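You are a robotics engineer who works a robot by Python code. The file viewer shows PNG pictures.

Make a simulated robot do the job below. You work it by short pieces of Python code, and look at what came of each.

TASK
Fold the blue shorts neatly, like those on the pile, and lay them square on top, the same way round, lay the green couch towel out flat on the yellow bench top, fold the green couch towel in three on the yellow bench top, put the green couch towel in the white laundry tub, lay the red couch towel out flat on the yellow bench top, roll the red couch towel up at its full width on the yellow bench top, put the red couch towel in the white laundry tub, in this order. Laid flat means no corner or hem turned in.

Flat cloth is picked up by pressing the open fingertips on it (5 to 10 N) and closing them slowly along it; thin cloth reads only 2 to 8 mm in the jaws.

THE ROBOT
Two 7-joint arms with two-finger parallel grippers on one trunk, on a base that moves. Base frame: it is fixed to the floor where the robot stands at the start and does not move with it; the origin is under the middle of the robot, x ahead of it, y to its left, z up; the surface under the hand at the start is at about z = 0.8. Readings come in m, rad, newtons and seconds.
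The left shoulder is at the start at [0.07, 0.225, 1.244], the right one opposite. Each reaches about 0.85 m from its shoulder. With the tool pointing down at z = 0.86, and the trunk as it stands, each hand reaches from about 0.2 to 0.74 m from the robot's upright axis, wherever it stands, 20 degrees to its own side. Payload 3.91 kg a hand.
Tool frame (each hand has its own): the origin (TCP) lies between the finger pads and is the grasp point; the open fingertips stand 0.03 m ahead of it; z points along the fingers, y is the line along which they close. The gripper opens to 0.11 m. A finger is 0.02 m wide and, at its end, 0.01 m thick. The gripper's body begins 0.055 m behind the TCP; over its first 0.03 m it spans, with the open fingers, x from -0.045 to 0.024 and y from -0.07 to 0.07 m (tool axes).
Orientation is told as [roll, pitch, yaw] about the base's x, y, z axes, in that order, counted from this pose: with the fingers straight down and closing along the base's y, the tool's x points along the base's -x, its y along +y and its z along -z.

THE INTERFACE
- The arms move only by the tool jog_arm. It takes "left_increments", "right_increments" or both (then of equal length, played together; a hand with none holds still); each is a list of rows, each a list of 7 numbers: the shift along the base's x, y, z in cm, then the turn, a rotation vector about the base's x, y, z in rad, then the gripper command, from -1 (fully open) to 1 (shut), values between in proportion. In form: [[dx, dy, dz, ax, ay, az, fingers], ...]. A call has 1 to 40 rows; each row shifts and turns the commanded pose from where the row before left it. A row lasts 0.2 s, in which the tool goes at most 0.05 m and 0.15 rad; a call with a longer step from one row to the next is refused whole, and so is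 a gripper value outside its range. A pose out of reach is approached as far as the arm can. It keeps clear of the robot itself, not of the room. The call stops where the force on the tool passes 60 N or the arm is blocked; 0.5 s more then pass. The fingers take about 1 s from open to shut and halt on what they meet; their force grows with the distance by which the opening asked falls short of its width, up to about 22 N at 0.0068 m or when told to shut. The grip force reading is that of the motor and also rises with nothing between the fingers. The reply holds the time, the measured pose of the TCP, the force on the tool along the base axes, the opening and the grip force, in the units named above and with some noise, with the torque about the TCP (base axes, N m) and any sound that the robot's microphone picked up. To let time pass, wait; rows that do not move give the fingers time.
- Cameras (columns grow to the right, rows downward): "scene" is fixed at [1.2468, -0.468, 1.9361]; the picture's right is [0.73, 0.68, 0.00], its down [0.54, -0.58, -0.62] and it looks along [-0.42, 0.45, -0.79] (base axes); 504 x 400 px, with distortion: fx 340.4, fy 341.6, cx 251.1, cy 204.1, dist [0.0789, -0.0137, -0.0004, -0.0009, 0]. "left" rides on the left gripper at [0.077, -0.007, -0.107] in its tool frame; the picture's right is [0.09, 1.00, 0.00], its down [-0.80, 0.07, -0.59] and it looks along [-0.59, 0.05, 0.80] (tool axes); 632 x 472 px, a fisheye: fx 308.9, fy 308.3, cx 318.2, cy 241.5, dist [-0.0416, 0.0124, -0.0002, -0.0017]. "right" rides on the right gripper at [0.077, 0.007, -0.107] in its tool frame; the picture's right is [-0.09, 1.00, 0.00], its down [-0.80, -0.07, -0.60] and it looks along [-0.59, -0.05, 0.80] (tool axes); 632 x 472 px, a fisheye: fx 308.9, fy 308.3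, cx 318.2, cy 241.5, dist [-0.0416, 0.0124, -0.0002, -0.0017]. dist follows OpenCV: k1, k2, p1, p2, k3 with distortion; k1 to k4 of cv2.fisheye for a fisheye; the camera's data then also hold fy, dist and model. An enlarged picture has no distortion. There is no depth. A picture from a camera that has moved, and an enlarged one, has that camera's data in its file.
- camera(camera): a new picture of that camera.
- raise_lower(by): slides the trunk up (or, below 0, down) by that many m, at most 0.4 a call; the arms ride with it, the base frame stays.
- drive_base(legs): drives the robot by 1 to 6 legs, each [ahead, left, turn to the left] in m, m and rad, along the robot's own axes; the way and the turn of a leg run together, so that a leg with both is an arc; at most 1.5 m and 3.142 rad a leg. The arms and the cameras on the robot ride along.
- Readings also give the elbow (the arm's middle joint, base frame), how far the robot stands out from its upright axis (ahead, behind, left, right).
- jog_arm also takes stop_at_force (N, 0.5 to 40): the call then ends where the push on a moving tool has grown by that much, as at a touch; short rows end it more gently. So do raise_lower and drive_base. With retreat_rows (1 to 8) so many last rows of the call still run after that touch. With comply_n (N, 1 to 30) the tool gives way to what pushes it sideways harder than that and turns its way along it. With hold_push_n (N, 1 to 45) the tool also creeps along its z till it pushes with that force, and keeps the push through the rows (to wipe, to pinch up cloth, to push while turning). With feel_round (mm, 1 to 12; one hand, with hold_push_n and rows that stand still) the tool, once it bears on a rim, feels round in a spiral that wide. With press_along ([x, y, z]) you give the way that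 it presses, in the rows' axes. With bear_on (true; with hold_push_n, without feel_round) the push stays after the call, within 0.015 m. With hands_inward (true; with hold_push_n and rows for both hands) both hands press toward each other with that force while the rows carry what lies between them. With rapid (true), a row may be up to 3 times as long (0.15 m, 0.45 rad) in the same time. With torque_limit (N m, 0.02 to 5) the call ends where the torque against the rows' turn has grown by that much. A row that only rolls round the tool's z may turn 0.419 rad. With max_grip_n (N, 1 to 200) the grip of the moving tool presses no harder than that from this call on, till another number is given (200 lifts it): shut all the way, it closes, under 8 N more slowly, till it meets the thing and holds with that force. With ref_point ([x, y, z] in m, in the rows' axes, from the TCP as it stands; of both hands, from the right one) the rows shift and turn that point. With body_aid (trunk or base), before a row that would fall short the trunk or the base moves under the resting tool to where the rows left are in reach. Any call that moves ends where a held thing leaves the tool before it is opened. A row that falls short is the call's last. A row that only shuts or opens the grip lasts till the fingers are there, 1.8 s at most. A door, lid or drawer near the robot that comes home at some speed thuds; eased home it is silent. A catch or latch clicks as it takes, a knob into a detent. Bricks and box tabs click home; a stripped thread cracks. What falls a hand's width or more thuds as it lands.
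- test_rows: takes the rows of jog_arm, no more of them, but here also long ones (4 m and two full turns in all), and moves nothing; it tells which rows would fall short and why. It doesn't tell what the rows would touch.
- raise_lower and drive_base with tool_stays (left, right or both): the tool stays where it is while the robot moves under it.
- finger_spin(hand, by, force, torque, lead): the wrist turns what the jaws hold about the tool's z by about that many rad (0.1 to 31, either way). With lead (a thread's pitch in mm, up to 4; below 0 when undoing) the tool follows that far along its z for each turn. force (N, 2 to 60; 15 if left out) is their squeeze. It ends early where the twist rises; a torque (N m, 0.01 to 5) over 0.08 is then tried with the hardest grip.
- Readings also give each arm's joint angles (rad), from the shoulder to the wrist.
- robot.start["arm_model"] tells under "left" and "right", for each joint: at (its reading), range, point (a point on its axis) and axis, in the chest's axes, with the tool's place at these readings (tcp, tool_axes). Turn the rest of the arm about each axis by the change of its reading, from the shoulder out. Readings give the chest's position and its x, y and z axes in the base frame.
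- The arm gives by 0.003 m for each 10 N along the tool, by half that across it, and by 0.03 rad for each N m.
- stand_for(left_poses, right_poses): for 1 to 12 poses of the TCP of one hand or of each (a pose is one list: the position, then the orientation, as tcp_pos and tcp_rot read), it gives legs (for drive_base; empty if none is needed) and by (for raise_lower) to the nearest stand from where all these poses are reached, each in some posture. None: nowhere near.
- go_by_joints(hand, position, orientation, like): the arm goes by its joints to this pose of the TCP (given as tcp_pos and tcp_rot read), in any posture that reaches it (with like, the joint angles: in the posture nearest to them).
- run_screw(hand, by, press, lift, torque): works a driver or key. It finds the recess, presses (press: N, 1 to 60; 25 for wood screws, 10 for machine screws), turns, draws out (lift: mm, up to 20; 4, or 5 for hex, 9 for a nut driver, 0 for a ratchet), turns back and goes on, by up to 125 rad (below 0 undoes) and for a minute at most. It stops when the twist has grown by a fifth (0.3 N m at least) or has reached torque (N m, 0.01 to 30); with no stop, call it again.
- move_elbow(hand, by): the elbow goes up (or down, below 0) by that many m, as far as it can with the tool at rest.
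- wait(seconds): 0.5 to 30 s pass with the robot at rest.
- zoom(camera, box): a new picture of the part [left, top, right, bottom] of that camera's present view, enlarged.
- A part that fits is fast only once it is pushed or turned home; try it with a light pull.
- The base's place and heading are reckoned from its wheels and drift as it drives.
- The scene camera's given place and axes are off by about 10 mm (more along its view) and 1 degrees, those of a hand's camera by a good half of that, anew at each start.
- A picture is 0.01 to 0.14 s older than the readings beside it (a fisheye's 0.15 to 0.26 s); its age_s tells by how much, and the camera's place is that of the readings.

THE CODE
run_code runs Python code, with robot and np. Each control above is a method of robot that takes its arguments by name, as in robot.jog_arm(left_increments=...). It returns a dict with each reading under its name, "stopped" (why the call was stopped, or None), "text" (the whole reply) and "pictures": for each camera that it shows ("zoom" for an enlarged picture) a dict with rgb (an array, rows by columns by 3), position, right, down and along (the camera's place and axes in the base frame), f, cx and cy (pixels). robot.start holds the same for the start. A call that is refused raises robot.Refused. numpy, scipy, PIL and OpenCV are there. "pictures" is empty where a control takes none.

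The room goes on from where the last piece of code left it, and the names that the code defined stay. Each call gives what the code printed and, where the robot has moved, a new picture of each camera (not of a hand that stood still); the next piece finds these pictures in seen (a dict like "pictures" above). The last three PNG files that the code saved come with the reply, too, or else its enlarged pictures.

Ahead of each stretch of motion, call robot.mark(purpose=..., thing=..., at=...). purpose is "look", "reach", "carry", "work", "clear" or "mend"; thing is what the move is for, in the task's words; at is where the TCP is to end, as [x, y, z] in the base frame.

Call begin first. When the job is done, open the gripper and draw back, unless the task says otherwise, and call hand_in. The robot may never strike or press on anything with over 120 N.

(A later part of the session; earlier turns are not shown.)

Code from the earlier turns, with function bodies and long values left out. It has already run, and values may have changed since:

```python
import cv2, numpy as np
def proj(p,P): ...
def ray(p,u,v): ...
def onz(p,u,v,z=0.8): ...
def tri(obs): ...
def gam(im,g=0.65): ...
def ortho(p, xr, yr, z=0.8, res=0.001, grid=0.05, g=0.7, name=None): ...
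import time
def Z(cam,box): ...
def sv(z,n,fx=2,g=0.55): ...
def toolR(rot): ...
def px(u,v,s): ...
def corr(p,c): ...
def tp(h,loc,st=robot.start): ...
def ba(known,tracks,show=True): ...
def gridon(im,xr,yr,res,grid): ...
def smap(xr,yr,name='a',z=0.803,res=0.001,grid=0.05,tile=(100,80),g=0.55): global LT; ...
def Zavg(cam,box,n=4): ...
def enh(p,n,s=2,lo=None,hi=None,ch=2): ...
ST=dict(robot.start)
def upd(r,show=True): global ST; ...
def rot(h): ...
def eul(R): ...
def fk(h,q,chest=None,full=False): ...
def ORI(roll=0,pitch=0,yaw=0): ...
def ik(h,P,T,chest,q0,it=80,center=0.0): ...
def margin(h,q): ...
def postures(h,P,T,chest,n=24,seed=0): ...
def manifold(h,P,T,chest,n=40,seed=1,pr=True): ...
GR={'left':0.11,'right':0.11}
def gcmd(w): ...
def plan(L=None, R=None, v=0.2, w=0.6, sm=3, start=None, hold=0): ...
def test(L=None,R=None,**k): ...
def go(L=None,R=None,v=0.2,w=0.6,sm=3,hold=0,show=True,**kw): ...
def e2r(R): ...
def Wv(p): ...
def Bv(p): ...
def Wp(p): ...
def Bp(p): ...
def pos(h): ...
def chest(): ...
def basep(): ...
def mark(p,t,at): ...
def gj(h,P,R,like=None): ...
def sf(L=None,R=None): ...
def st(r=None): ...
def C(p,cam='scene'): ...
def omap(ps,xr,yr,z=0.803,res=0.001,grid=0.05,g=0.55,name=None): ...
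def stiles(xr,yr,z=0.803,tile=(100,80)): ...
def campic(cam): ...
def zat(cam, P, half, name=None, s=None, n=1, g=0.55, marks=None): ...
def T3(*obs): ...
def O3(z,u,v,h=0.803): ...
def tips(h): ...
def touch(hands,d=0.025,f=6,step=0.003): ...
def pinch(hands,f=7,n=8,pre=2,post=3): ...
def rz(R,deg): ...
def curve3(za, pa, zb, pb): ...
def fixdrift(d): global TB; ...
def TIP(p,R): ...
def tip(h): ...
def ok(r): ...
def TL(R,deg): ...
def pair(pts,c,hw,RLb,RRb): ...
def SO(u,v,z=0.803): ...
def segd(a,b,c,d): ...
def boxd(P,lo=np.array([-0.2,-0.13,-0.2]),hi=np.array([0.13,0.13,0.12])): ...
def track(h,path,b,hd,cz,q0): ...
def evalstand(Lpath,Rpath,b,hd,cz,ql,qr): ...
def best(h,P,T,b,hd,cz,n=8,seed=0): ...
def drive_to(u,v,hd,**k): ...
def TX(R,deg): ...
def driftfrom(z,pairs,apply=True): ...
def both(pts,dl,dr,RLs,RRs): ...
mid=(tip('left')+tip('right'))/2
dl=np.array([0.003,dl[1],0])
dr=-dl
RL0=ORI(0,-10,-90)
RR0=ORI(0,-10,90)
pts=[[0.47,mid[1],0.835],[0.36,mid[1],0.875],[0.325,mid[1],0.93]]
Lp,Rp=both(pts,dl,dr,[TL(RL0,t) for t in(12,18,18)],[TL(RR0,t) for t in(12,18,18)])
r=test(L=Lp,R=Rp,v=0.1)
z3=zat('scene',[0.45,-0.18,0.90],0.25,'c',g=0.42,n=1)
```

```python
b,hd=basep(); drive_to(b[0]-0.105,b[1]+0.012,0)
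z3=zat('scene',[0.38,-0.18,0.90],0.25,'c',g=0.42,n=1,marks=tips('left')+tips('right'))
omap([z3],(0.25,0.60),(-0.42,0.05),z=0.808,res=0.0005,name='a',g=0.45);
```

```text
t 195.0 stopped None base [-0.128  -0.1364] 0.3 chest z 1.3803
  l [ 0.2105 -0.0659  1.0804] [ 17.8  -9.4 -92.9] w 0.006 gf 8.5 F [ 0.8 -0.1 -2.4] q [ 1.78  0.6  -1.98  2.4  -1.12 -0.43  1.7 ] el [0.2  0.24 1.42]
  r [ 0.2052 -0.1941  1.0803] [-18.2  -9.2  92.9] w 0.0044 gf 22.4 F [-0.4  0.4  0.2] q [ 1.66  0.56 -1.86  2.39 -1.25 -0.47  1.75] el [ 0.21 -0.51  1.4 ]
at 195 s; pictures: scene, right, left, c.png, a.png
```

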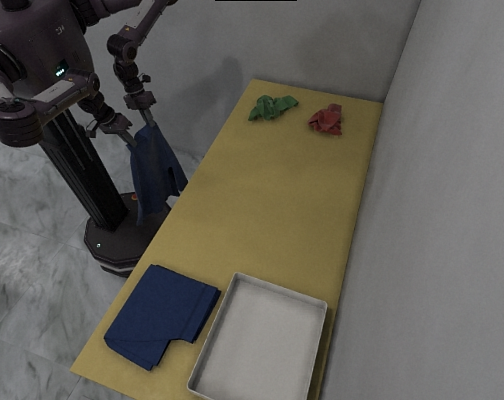

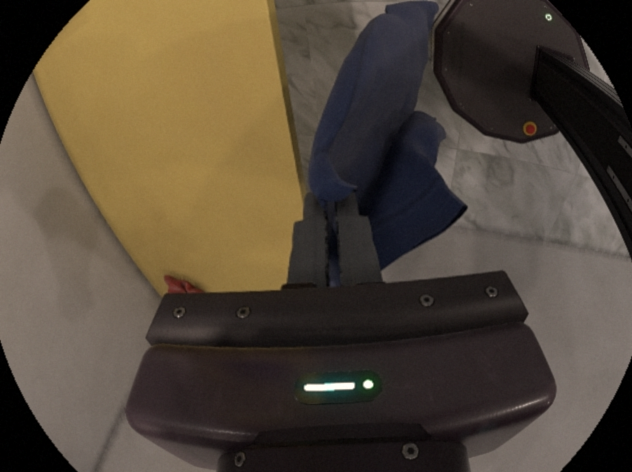

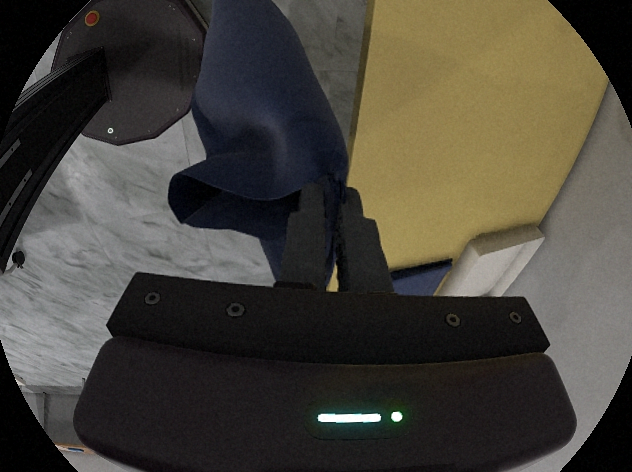

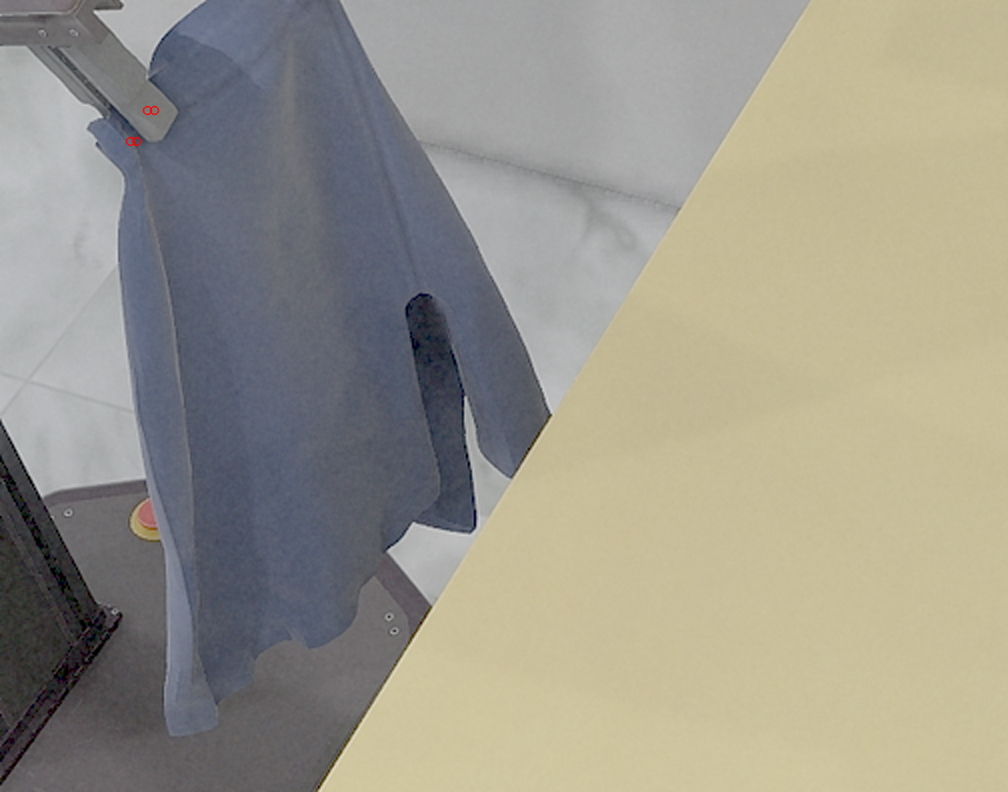

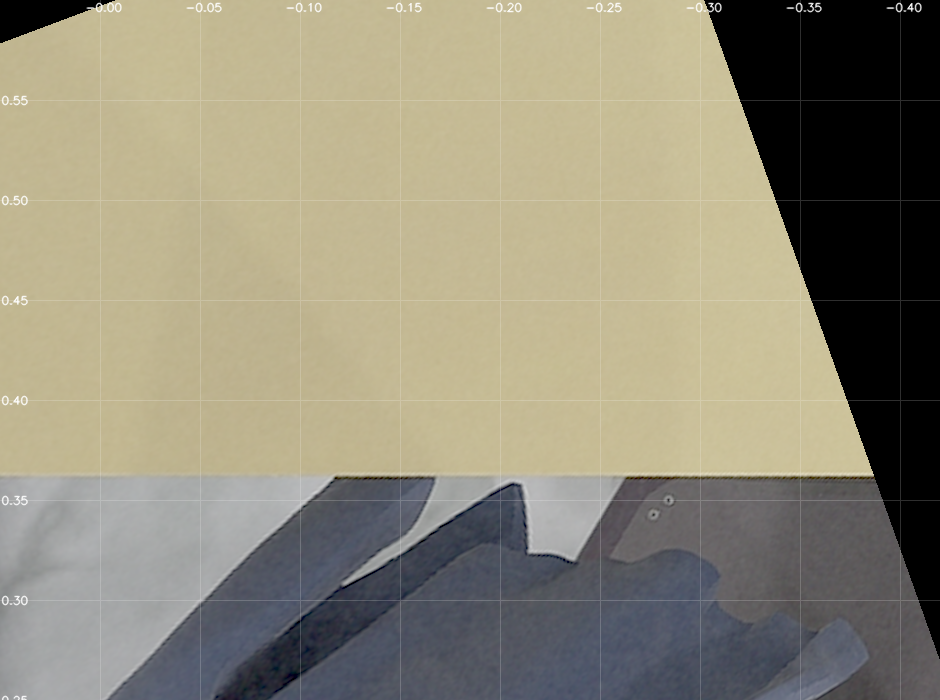

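```python
time.sleep(2.5)
z3=zat('scene',[0.22,-0.12,0.85],0.33,'a',g=0.42,n=1)
pl=robot.camera(camera='left'); upd(pl); sv(pl['pictures']['left'],'b',1.6,0.45)
sv(robot.camera(camera='right')['pictures']['right'],'c',1.6,0.45)
```

```text
t 195.0 stopped None base [-0.128  -0.1364] 0.3 chest z 1.3803
  l [ 0.2105 -0.0659  1.0804] [ 17.8  -9.4 -92.9] w 0.006 gf 8.5 F [ 0.8 -0.1 -2.4] q [ 1.78  0.6  -1.98  2.4  -1.12 -0.43  1.7 ] el [0.2  0.24 1.42]
  r [ 0.2052 -0.1941  1.0803] [-18.2  -9.2  92.9] w 0.0044 gf 22.4 F [-0.4  0.4  0.2] q [ 1.66  0.56 -1.86  2.39 -1.25 -0.47  1.75] el [ 0.21 -0.51  1.4 ]
  > taken
at 198 s; pictures: a.png, b.png, c.png
```

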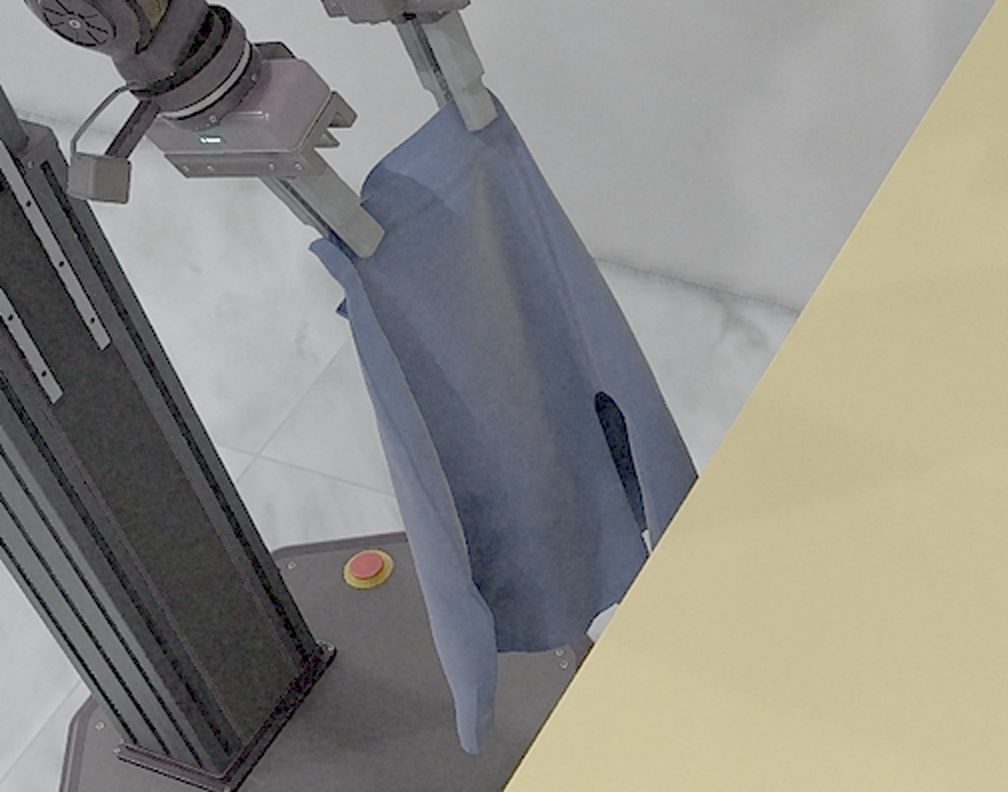

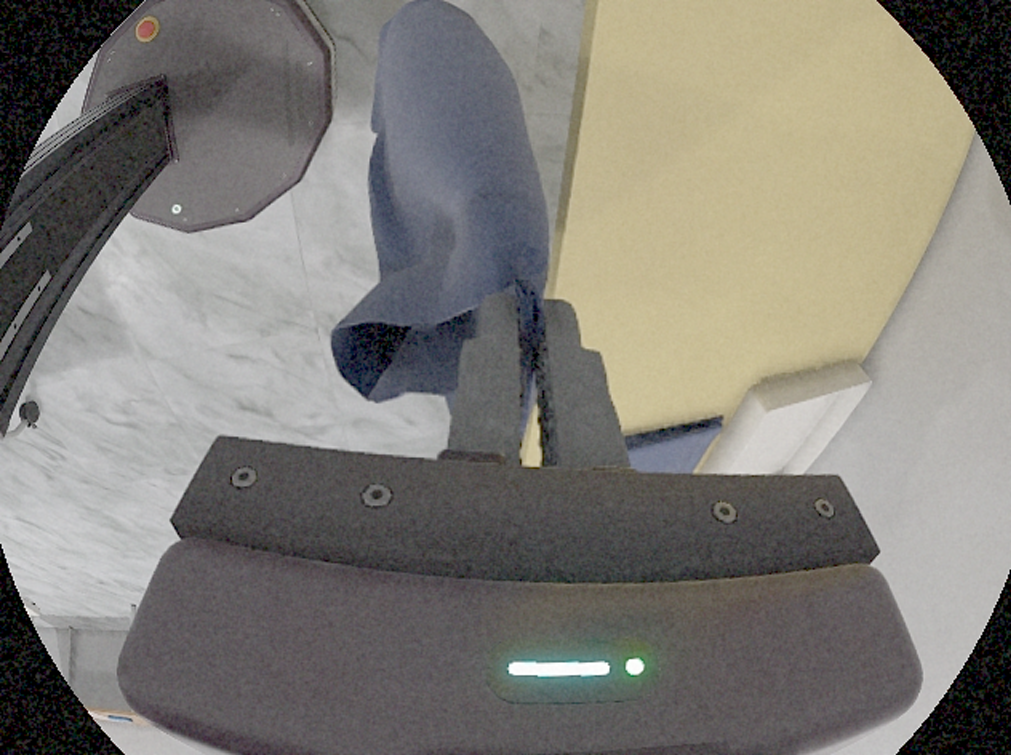

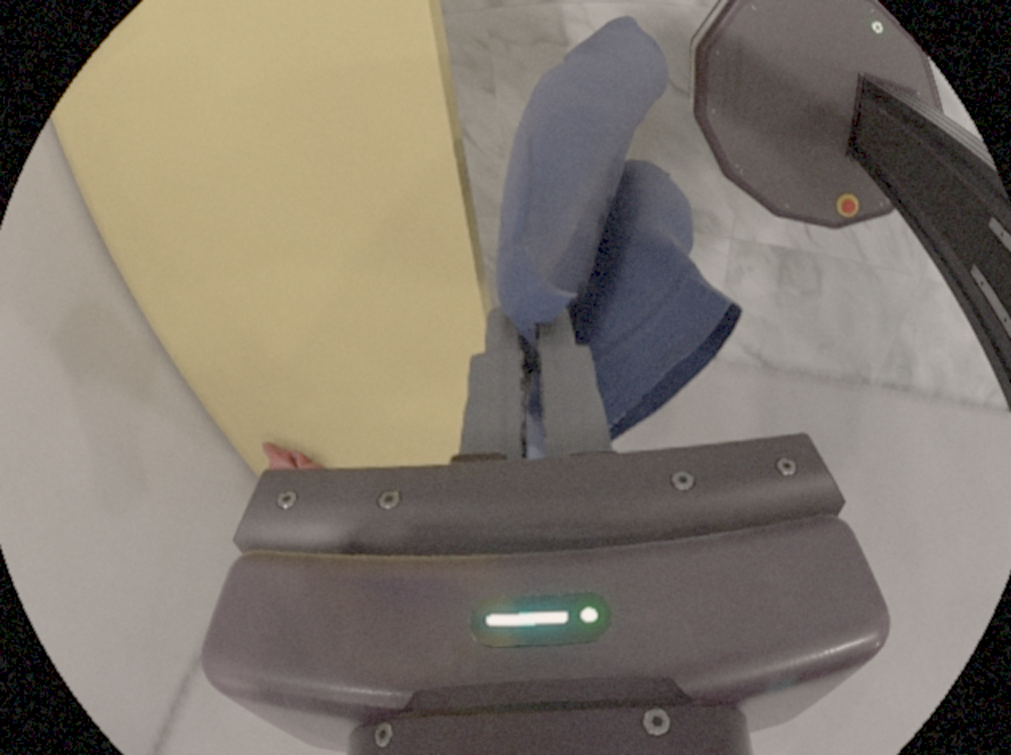

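```python
pl_=pos('left'); Rl=rot('left')
Lp=[(None,None,0.035),(pl_+[-0.005,0.04,0.05],),([0.30,0.16,1.14],ORI(0,-45,-75),0.06),([0.34,0.22,1.13],ORI(0,-72,-72),0.07)]
Rp=[(None,),(None,),([0.29,-0.20,1.25],TL(ORI(0,-30,88),12)),([0.35,-0.20,1.43],ORI(0,-42,85))]
r=test(L=Lp,R=Rp,v=0.16)
if ok(r):
    mark('mend','blue shorts',[0.68,-0.20,1.49]); go(L=Lp,R=Rp,v=0.16,show=False)
    upd(robot.raise_lower(by=0.06),show=False)
    b,hd=basep(); drive_to(0.20,-0.11,0)
    time.sleep(2.5)
    z3=zat('scene',[0.68,-0.12,1.15],0.36,'a',g=0.42,n=1)
```

```text
19 rows: every row is in reach
t 211.0 stopped None base [ 0.2202 -0.1131] -0.3 chest z 1.4402
  l [0.6881 0.2399 1.1887] [ -0.6 -71.9 -71.9] w 0.0702 gf 0.2 F [-1.3 -0.3 -0.1] q [ 1.41  1.53 -1.87  1.59 -0.3   1.09  0.86] el [0.32 0.41 1.43]
  r [ 0.6948 -0.1792  1.4887] [  0.4 -42.   84.7] w 0.0044 gf 22.1 F [-2.   0.7 -2.1] q [ 2.09  0.81 -1.44  1.71 -1.24  0.74  1.37] el [ 0.48 -0.54  1.55]
at 214 s; pictures: scene, right, left, a.png
```

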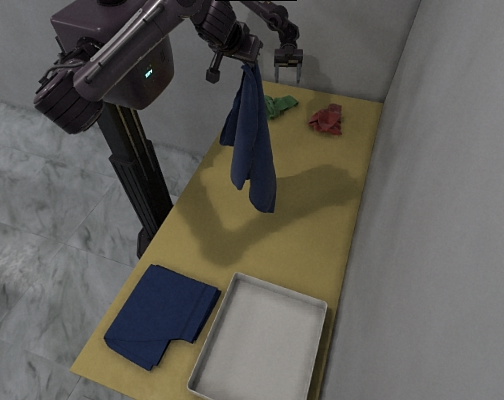

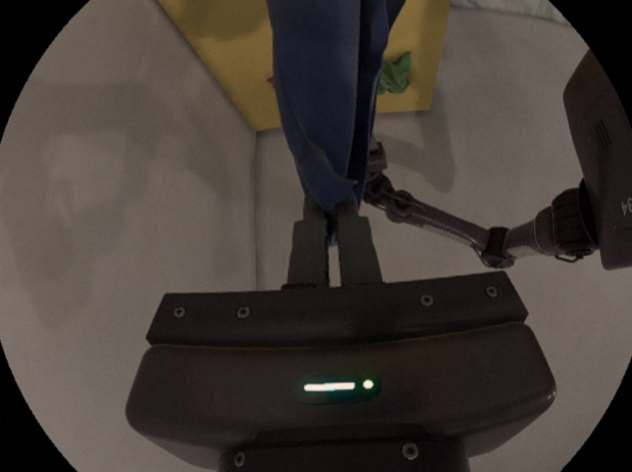

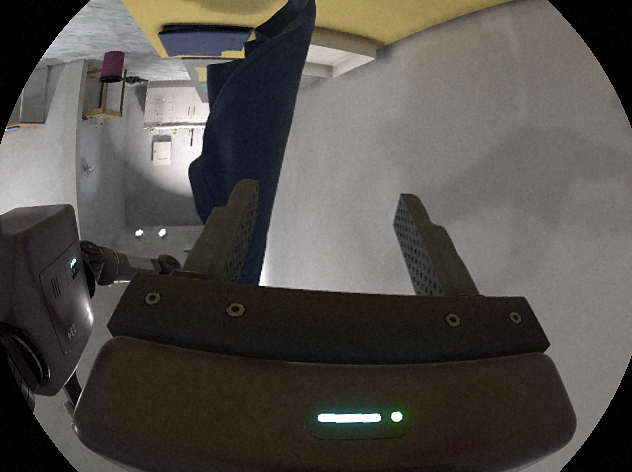

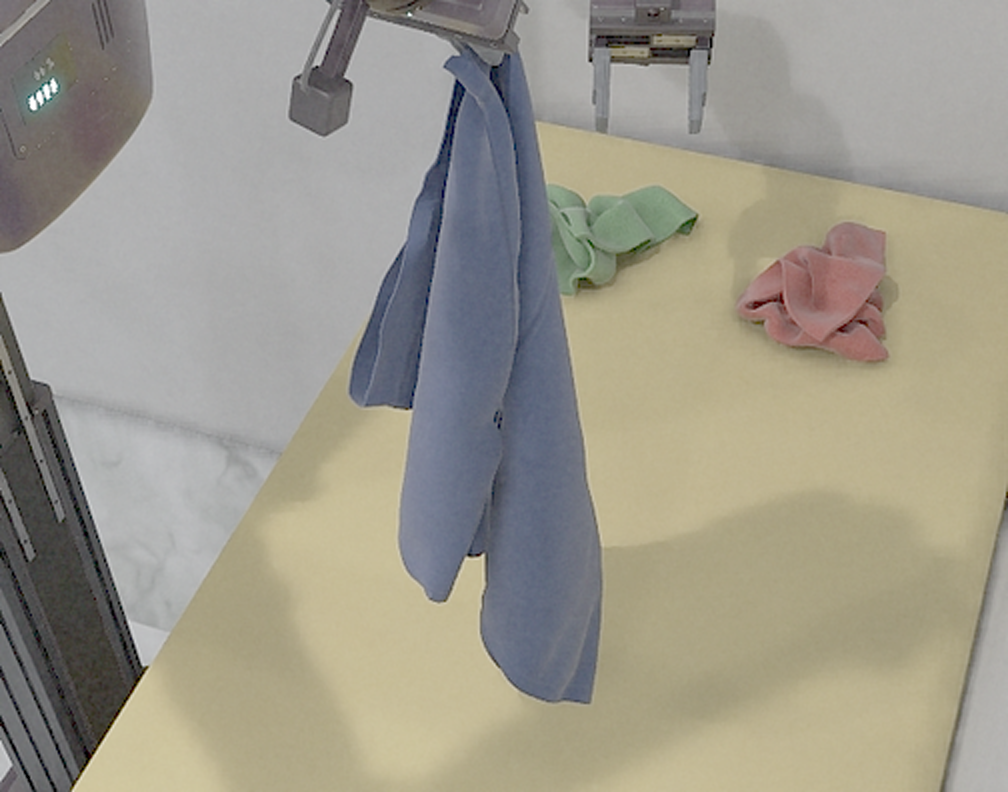

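```python
R0=rot('right')
Rp=[([0.70,-0.19,1.49],rz(ORI(0,-42,85),70))]
Lp=[([0.60,0.17,1.19],ORI(0,-68,-72),0.07)]
r=test(L=Lp,R=Rp,v=0.12,w=0.45)
if ok(r):
    mark('mend','blue shorts',[0.64,-0.04,1.17]); go(L=Lp,R=Rp,v=0.12,w=0.45,hold=2); time.sleep(2.5)
    z3=zat('scene',[0.66,-0.05,1.17],0.18,'a',g=0.42,n=2,marks=tips('left'))
    z1=zat('left',[0.66,-0.05,1.17],0.12,'b',g=0.4,n=2)
```

```text
16 rows: every row is in reach
t 219.7 stopped None base [ 0.2202 -0.1131] -0.3 chest z 1.4401
  l [0.599  0.1699 1.1913] [ -0.5 -68.1 -71.6] w 0.0702 gf 0.1 F [ 0.3  0.3 -2.1] q [ 1.36  1.79 -1.84  2.04 -0.38  0.82  0.8 ] el [0.24 0.41 1.44]
  r [ 0.6977 -0.1906  1.4902] [ 40.2 -13.2  10. ] w 0.0044 gf 22.4 F [-1.9 -1.3 -2.2] q [ 2.12  0.82 -1.48  1.69 -1.24  0.77  2.56] el [ 0.47 -0.54  1.56]
  > left_mean force: [0.26, 0.3, -1.98]
  > right_mean force: [-1.32, -1.74, -2.36]
  > left joints allow a turn about the tool's z of: [3.84, -2.269]
  > right joints allow a turn about the tool's z of: [0.524, -6.109]
  miss {'left': [-1.0, -0.1, 1.3], 'right': [-2.3, -0.6, 0.2]}
at 221 s; pictures: scene, right, left, a.png, b.png
```

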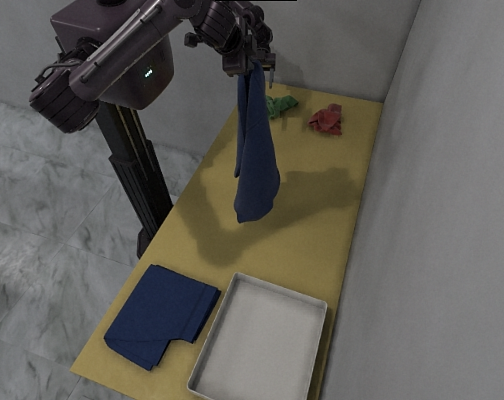

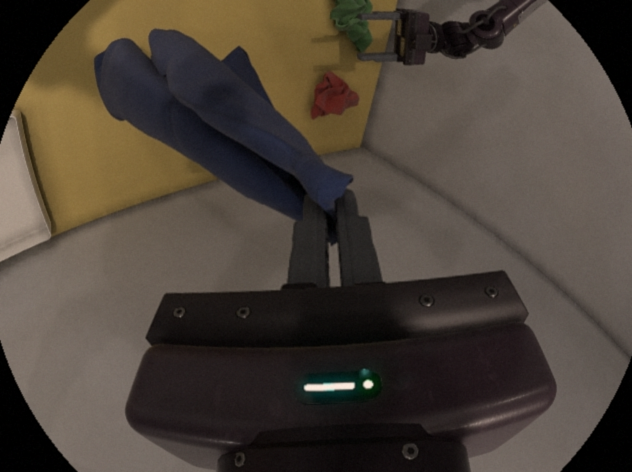

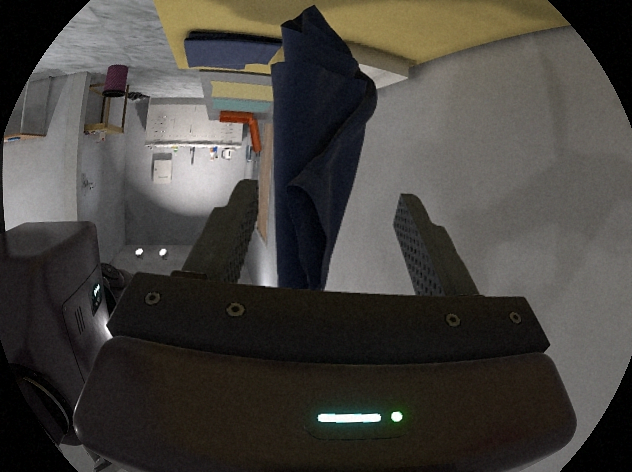

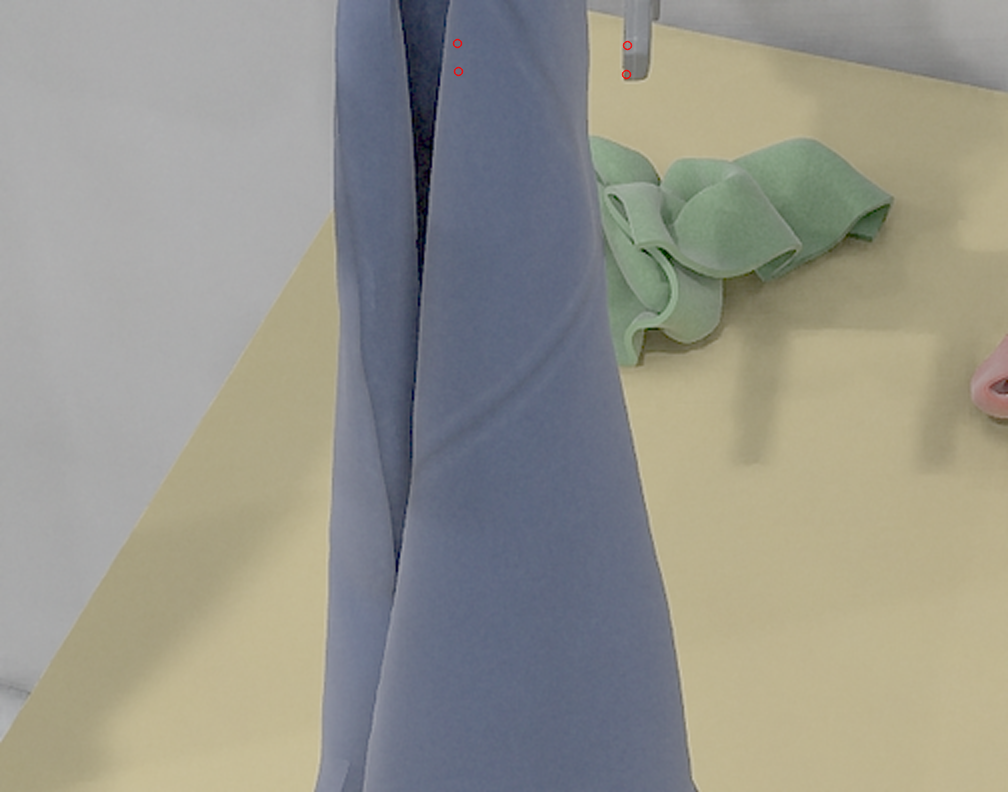

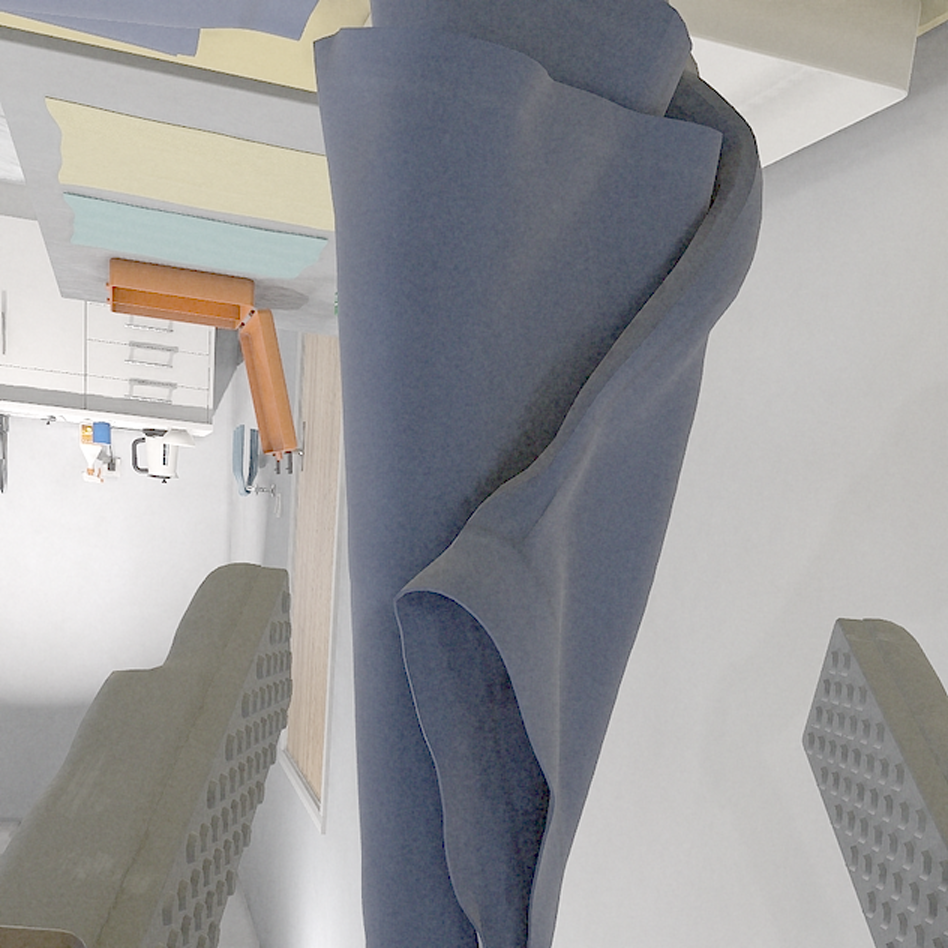

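```python
z2=C(Zavg('right',[190,15,330,155],2),'right'); z2['s']=1.5; sv(z2,'a',1.5,0.4)
d=ray(z1,*px(397,598,z1['s']))
for t in (0.25,0.3,0.35,0.4):
    X=z1['position']+d*t; print(t,X,(proj(z2,X)+.5)*1.5-.5,np.linalg.norm(X-tip('right')))
```

```text
0.25 [0.6109 0.0431 1.1818] [796.2759 234.0619] 0.36786487720595246
0.3 [ 0.6232 -0.0052  1.1859] [666.7519 262.1344] 0.33569524705423165
0.35 [ 0.6355 -0.0535  1.1899] [519.3294 294.0861] 0.3083148227183584
0.4 [ 0.6478 -0.1018  1.194 ] [350.023  330.7808] 0.2870971280262203
at 221 s; pictures: a.png
```

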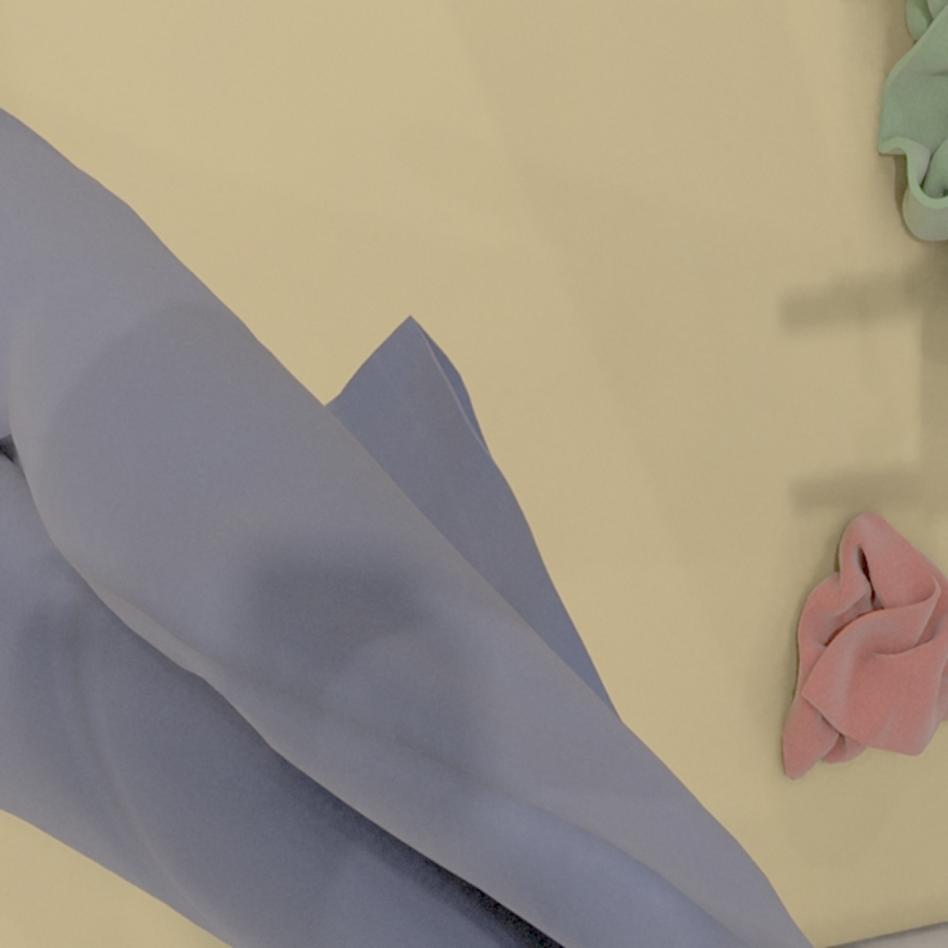

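```python
K=T3((z1,397,598),(z2,411,317))
S=curve3(z1,[(430,565),(462,535)],z2,[(411,317),(370,357),(340,395),(325,405)])
E=curve3(z1,[(415,700),(440,790),(500,660),(548,800)],z2,[(411,317),(435,350),(470,420),(520,505),(570,620),(620,720)])
sd=S[-1]-K; sd/=np.linalg.norm(sd); print(sd,np.degrees(np.arctan2(sd[1],sd[0])),np.degrees(np.arcsin(sd[2])))
```

```text
[ 0.6435 -0.0852  1.1926] miss mm [0.1 0.1]
(430, 565) [362. 367.] [ 0.6561 -0.0929  1.1818] 0.0
(462, 535) [325. 405.] [ 0.6672 -0.0979  1.1711] 0.8
(415, 700) [457. 395.] [ 0.6536 -0.0921  1.2272] 0.1
(440, 790) [513. 493.] [ 0.6663 -0.0969  1.2603] 0.1
(500, 660) [509. 486.] [ 0.6744 -0.0668  1.209 ] 0.1
(548, 800) [582. 644.] [ 0.6987 -0.0743  1.258 ] 0.1
[ 0.6897 -0.3685 -0.6233] -28.117884571597585 -38.56076752210614
at 221 s; pictures: none, as the robot has not moved
```

```python
RLg=ORI(0,-53,-35); zz=RLg[:,2]; up=-RLg[:,0]
G=K+0.004*zz+0.012*up+0.006*RLg[:,1]; print(G)
Lp=[(G-0.07*zz+[0,0.05,0],ORI(0,-58,-48),0.064),(G-0.06*zz,RLg)]
r=test(L=Lp+[(G,)],v=0.15)
if ok(r):
    mark('mend','blue shorts',G); go(L=Lp,v=0.15)
    z1b=zat('left',K,0.06,'a',n=2,g=0.4,marks=[K])
```

```text
[ 0.6555 -0.0863  1.1998]
13 rows: left hand would fall short: row 7, 8, 9 (row 7: joint 4 at its end (1 is at the shoulder); short by 0.014 m and 0.035 rad; another posture of the arm reaches the last pose; with body_aid the robot looks for a place from which the rows are in reach)
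at 221 s; pictures: scene
```

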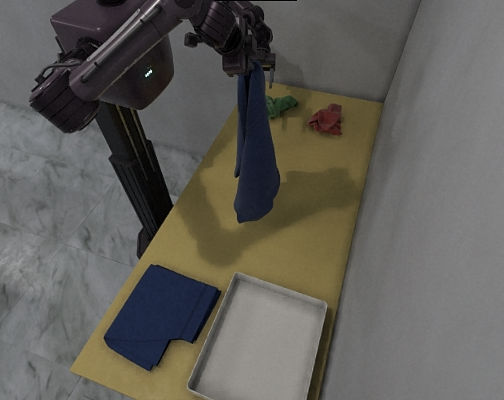

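```python
for yw in (-42,-48,-54):
    RLg=ORI(0,-55,yw); zz=RLg[:,2]; up=-RLg[:,0]
    G=K+0.005*zz+0.012*up+0.008*RLg[:,1]
    Lp=[(G-0.055*zz+[0,0.06,-0.01],ORI(0,-60,yw-12),0.066),(G-0.055*zz,RLg)]
    r=test(L=Lp+[(G,)],v=0.15)
    if ok(r): break
print(yw,G)
if ok(r):
    mark('mend','blue shorts',G); go(L=Lp,v=0.15)
    z1b=zat('left',K,0.06,'a',n=2,g=0.4,marks=[K])
```

```text
12 rows: every row is in reach
-42 [ 0.657  -0.0866  1.1995]
t 224.0 stopped None base [ 0.2202 -0.1131] -0.3 chest z 1.4393
  l [ 0.6239 -0.0563  1.2303] [  0.6 -54.9 -42.5] w 0.0671 gf 0.1 F [ 0.4 -1.3  0.2] q [ 1.52  1.18 -1.81  2.52 -0.42 -0.62  1.7 ] el [0.42 0.38 1.43]
  r [ 0.6977 -0.1917  1.4901] [ 40.2 -13.2  10. ] w 0.0044 gf 22.4 F [-0.5  0.7 -1.9] q [ 2.12  0.82 -1.48  1.69 -1.25  0.77  2.56] el [ 0.47 -0.54  1.55]
  > left joints allow a turn about the tool's z of: [4.887, -1.222]
  miss {'left': [0.4, 0.2, -0.8]}
at 224 s; pictures: scene, left, a.png
```

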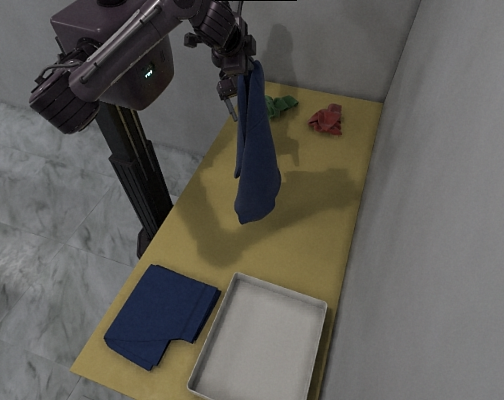

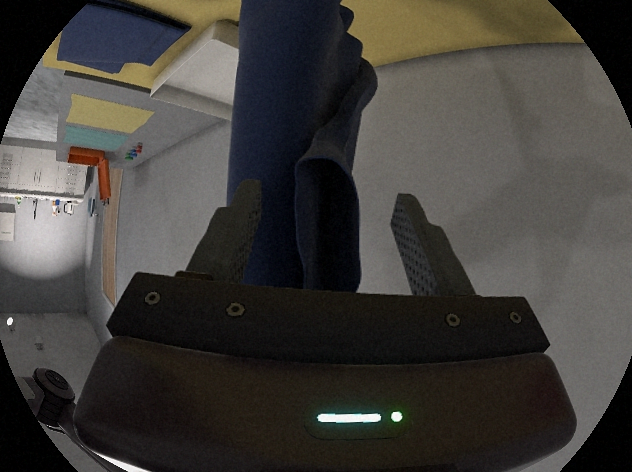

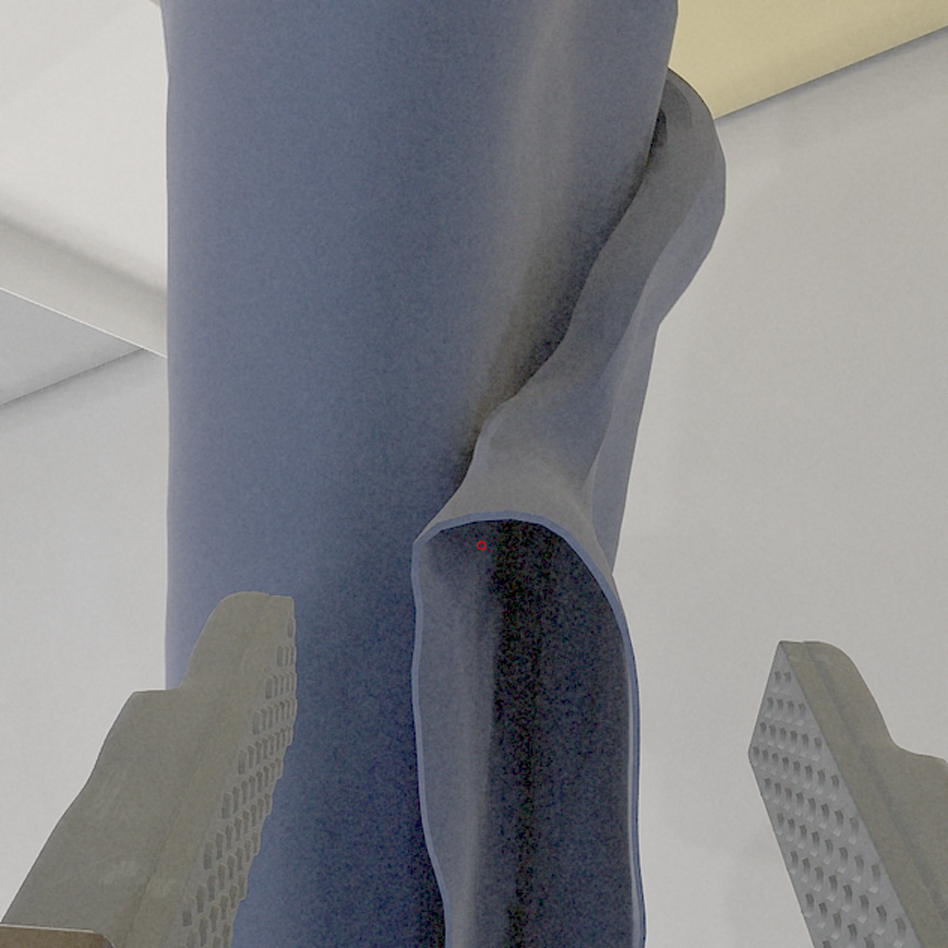

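```python
z1b=zat('left',K,0.06,None,n=1)
Rl=rot('left'); p0=pos('left')
Kn=T3((z1,397,598),(z1b,415,545)); print((Kn-p0)@Rl,(K-p0)@Rl)
dep=(K-z1b['position'])@Rl[:,2]
for uv in [(415,545),(510,515),(632,660),(420,800),(640,850)]:
    dd=ray(z1b,*px(*uv,1.5)); print(uv,(z1b['position']+dd*dep/(dd@Rl[:,2])-p0)@Rl)
sv(z1b,'a',1.5,0.4)
```

```text
[ 0.6467 -0.1009  1.1924] miss mm [1.7 1.7]
[ 0.004  -0.0181  0.06  ] [ 0.0113 -0.0086  0.0494]
(415, 545) [ 0.0101 -0.0184  0.0494]
(510, 515) [ 0.0161 -0.0044  0.0494]
(632, 660) [-0.0065  0.0179  0.0494]
(420, 800) [-0.038  -0.0153  0.0494]
(640, 850) [-0.0458  0.0261  0.0494]
at 225 s; pictures: a.png
```

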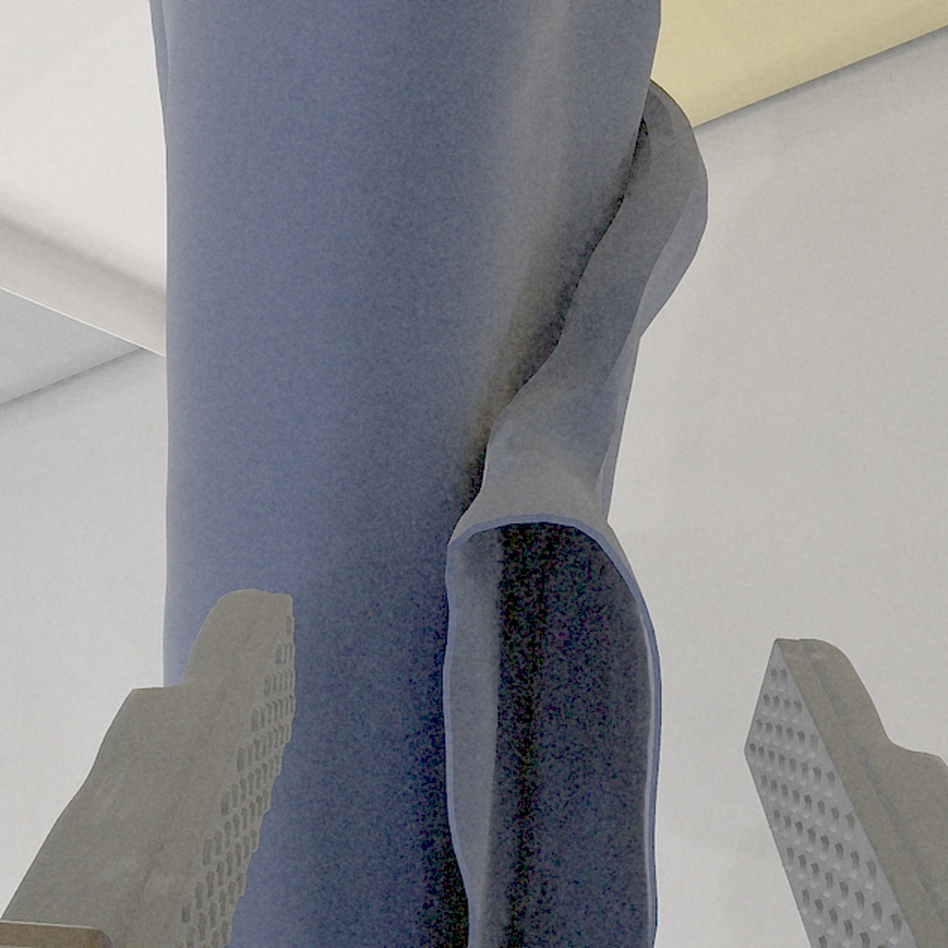

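```python
G=p0+Rl@np.array([0.001,0.003,0.052])
go(L=[(p0+Rl@np.array([0.001,0.003,0.012]),None,0.056),(G,)],v=0.07,show=False)
go(L=[(None,None,0.0)],sm=1,hold=4)
z1=zat('left',pos('left'),0.06,'a',n=1,g=0.4)
z2=C(Zavg('right',[150,15,370,235],1),'right'); z2['s']=1.5; sv(z2,'b',1.5,0.4)
print(np.linalg.norm(tip('left')-tip('right')))
```

```text
t 231.0 stopped None base [ 0.2202 -0.1131] -0.3 chest z 1.4393
  l [ 0.6578 -0.0821  1.1998] [  0.6 -54.7 -42.7] w 0.0034 gf 22.2 F [ 1.1 -1.1 -0.2] q [ 1.44  1.02 -1.82  2.35 -0.34 -0.65  1.64] el [0.46 0.36 1.41]
  r [ 0.6979 -0.192   1.4901] [ 40.3 -13.2  10. ] w 0.0044 gf 22.3 F [-0.5  0.8 -1.9] q [ 2.12  0.82 -1.48  1.69 -1.25  0.77  2.56] el [ 0.47 -0.54  1.55]
  > left_mean force: [0.81, -0.48, -0.27]
  > right_mean force: [-0.8, 0.47, -1.87]
  > left joints allow a turn about the tool's z of: [4.887, -1.396]
  miss {'left': [0.3, 0.3, 0.3]}
0.2956050341930727
at 231 s; pictures: scene, left, a.png, b.png
```

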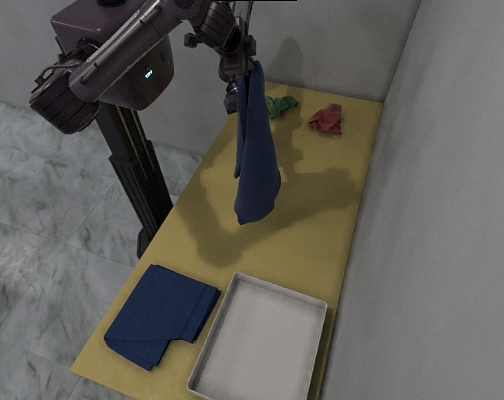

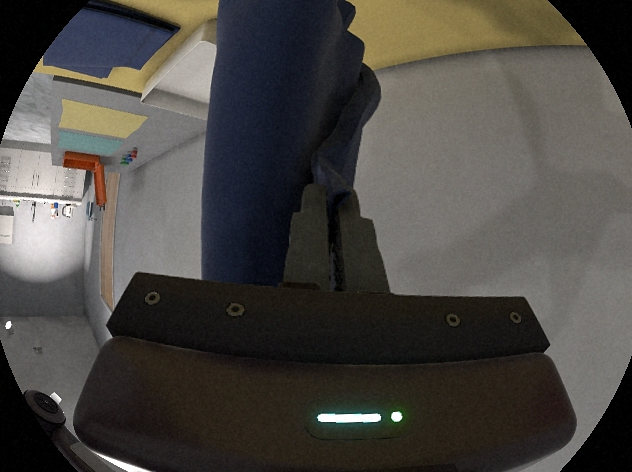

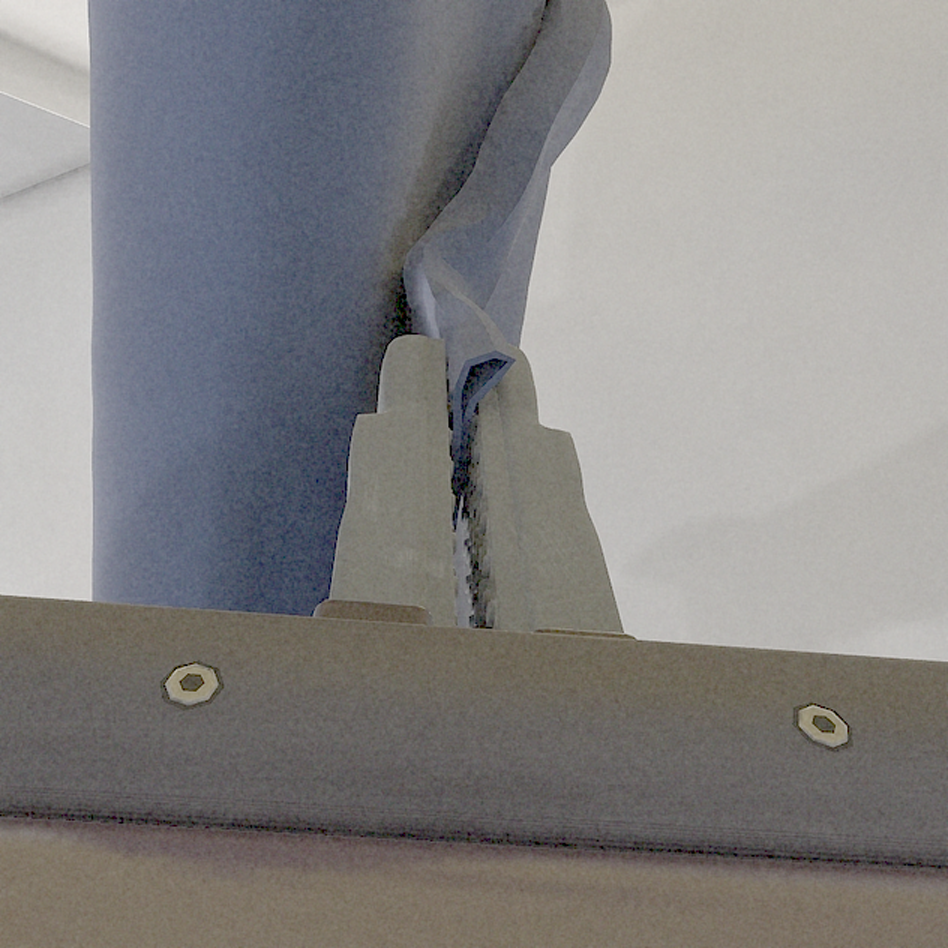

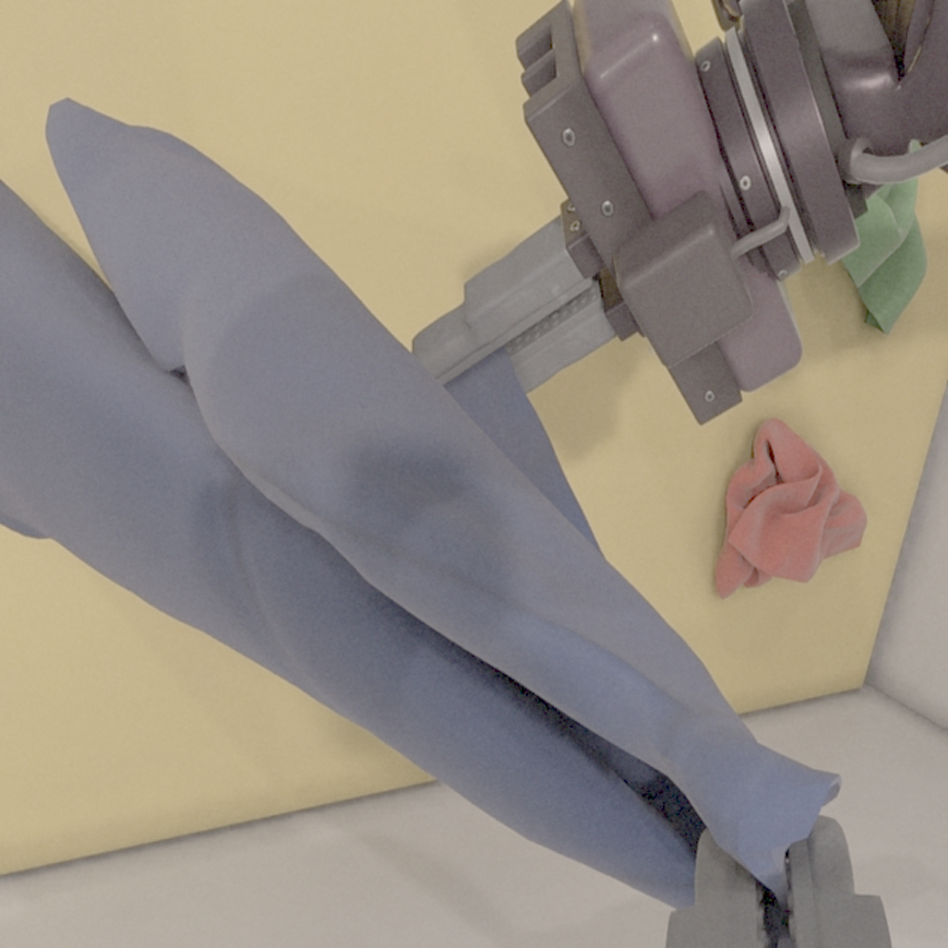

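```python
c=-0.06
RLa=ORI(0,-10,-100); RRa=ORI(0,-12,100)
RLm=ORI(0,-38,-72); RRm=rz(ORI(0,-32,88),25)
Lp=[(TIP([0.68,0.01,1.24],RLm),RLm),(TIP([0.70,c+0.168,1.33],RLa),RLa)]
Rp=[(TIP([0.70,-0.185,1.41],RRm),RRm),(TIP([0.70,c-0.138,1.33],RRa),RRa)]
r=test(L=Lp,R=Rp,v=0.12,w=0.55)
if ok(r):
    mark('mend','blue shorts',Lp[-1][0]); go(L=Lp,R=Rp,v=0.12,w=0.55,hold=2); time.sleep(2)
    z2=zat('scene',[0.7,c,1.08],0.36,'b',g=0.45)
```

```text
17 rows: every row is in reach
t 235.4 stopped None base [ 0.2202 -0.1131] -0.3 chest z 1.4399
  l [0.7008 0.1135 1.3594] [  0.1  -9.9 -99.7] w 0.0034 gf 22.1 F [-0.1 -0.4 -3.2] q [ 2.4   0.78 -2.14  1.71 -1.44  0.7   0.68] el [0.45 0.31 1.6 ]
  r [ 0.7012 -0.2027  1.3598] [ -0.1 -11.8  99.9] w 0.0044 gf 21.9 F [-0.4  1.5  0.3] q [ 2.33  0.5  -2.03  1.7  -1.23  0.75  1.05] el [ 0.49 -0.47  1.62]
  > left_mean force: [0.13, -0.45, -3.22]
  > right_mean force: [-0.68, 1.16, 0.01]
  > left joints allow a turn about the tool's z of: [3.84, -2.269]
  > right joints allow a turn about the tool's z of: [1.92, -4.363]
  miss {'left': [-0.1, 0.4, -0.1], 'right': [0.1, 1.4, 0.5]}
at 237 s; pictures: scene, right, left, b.png
```

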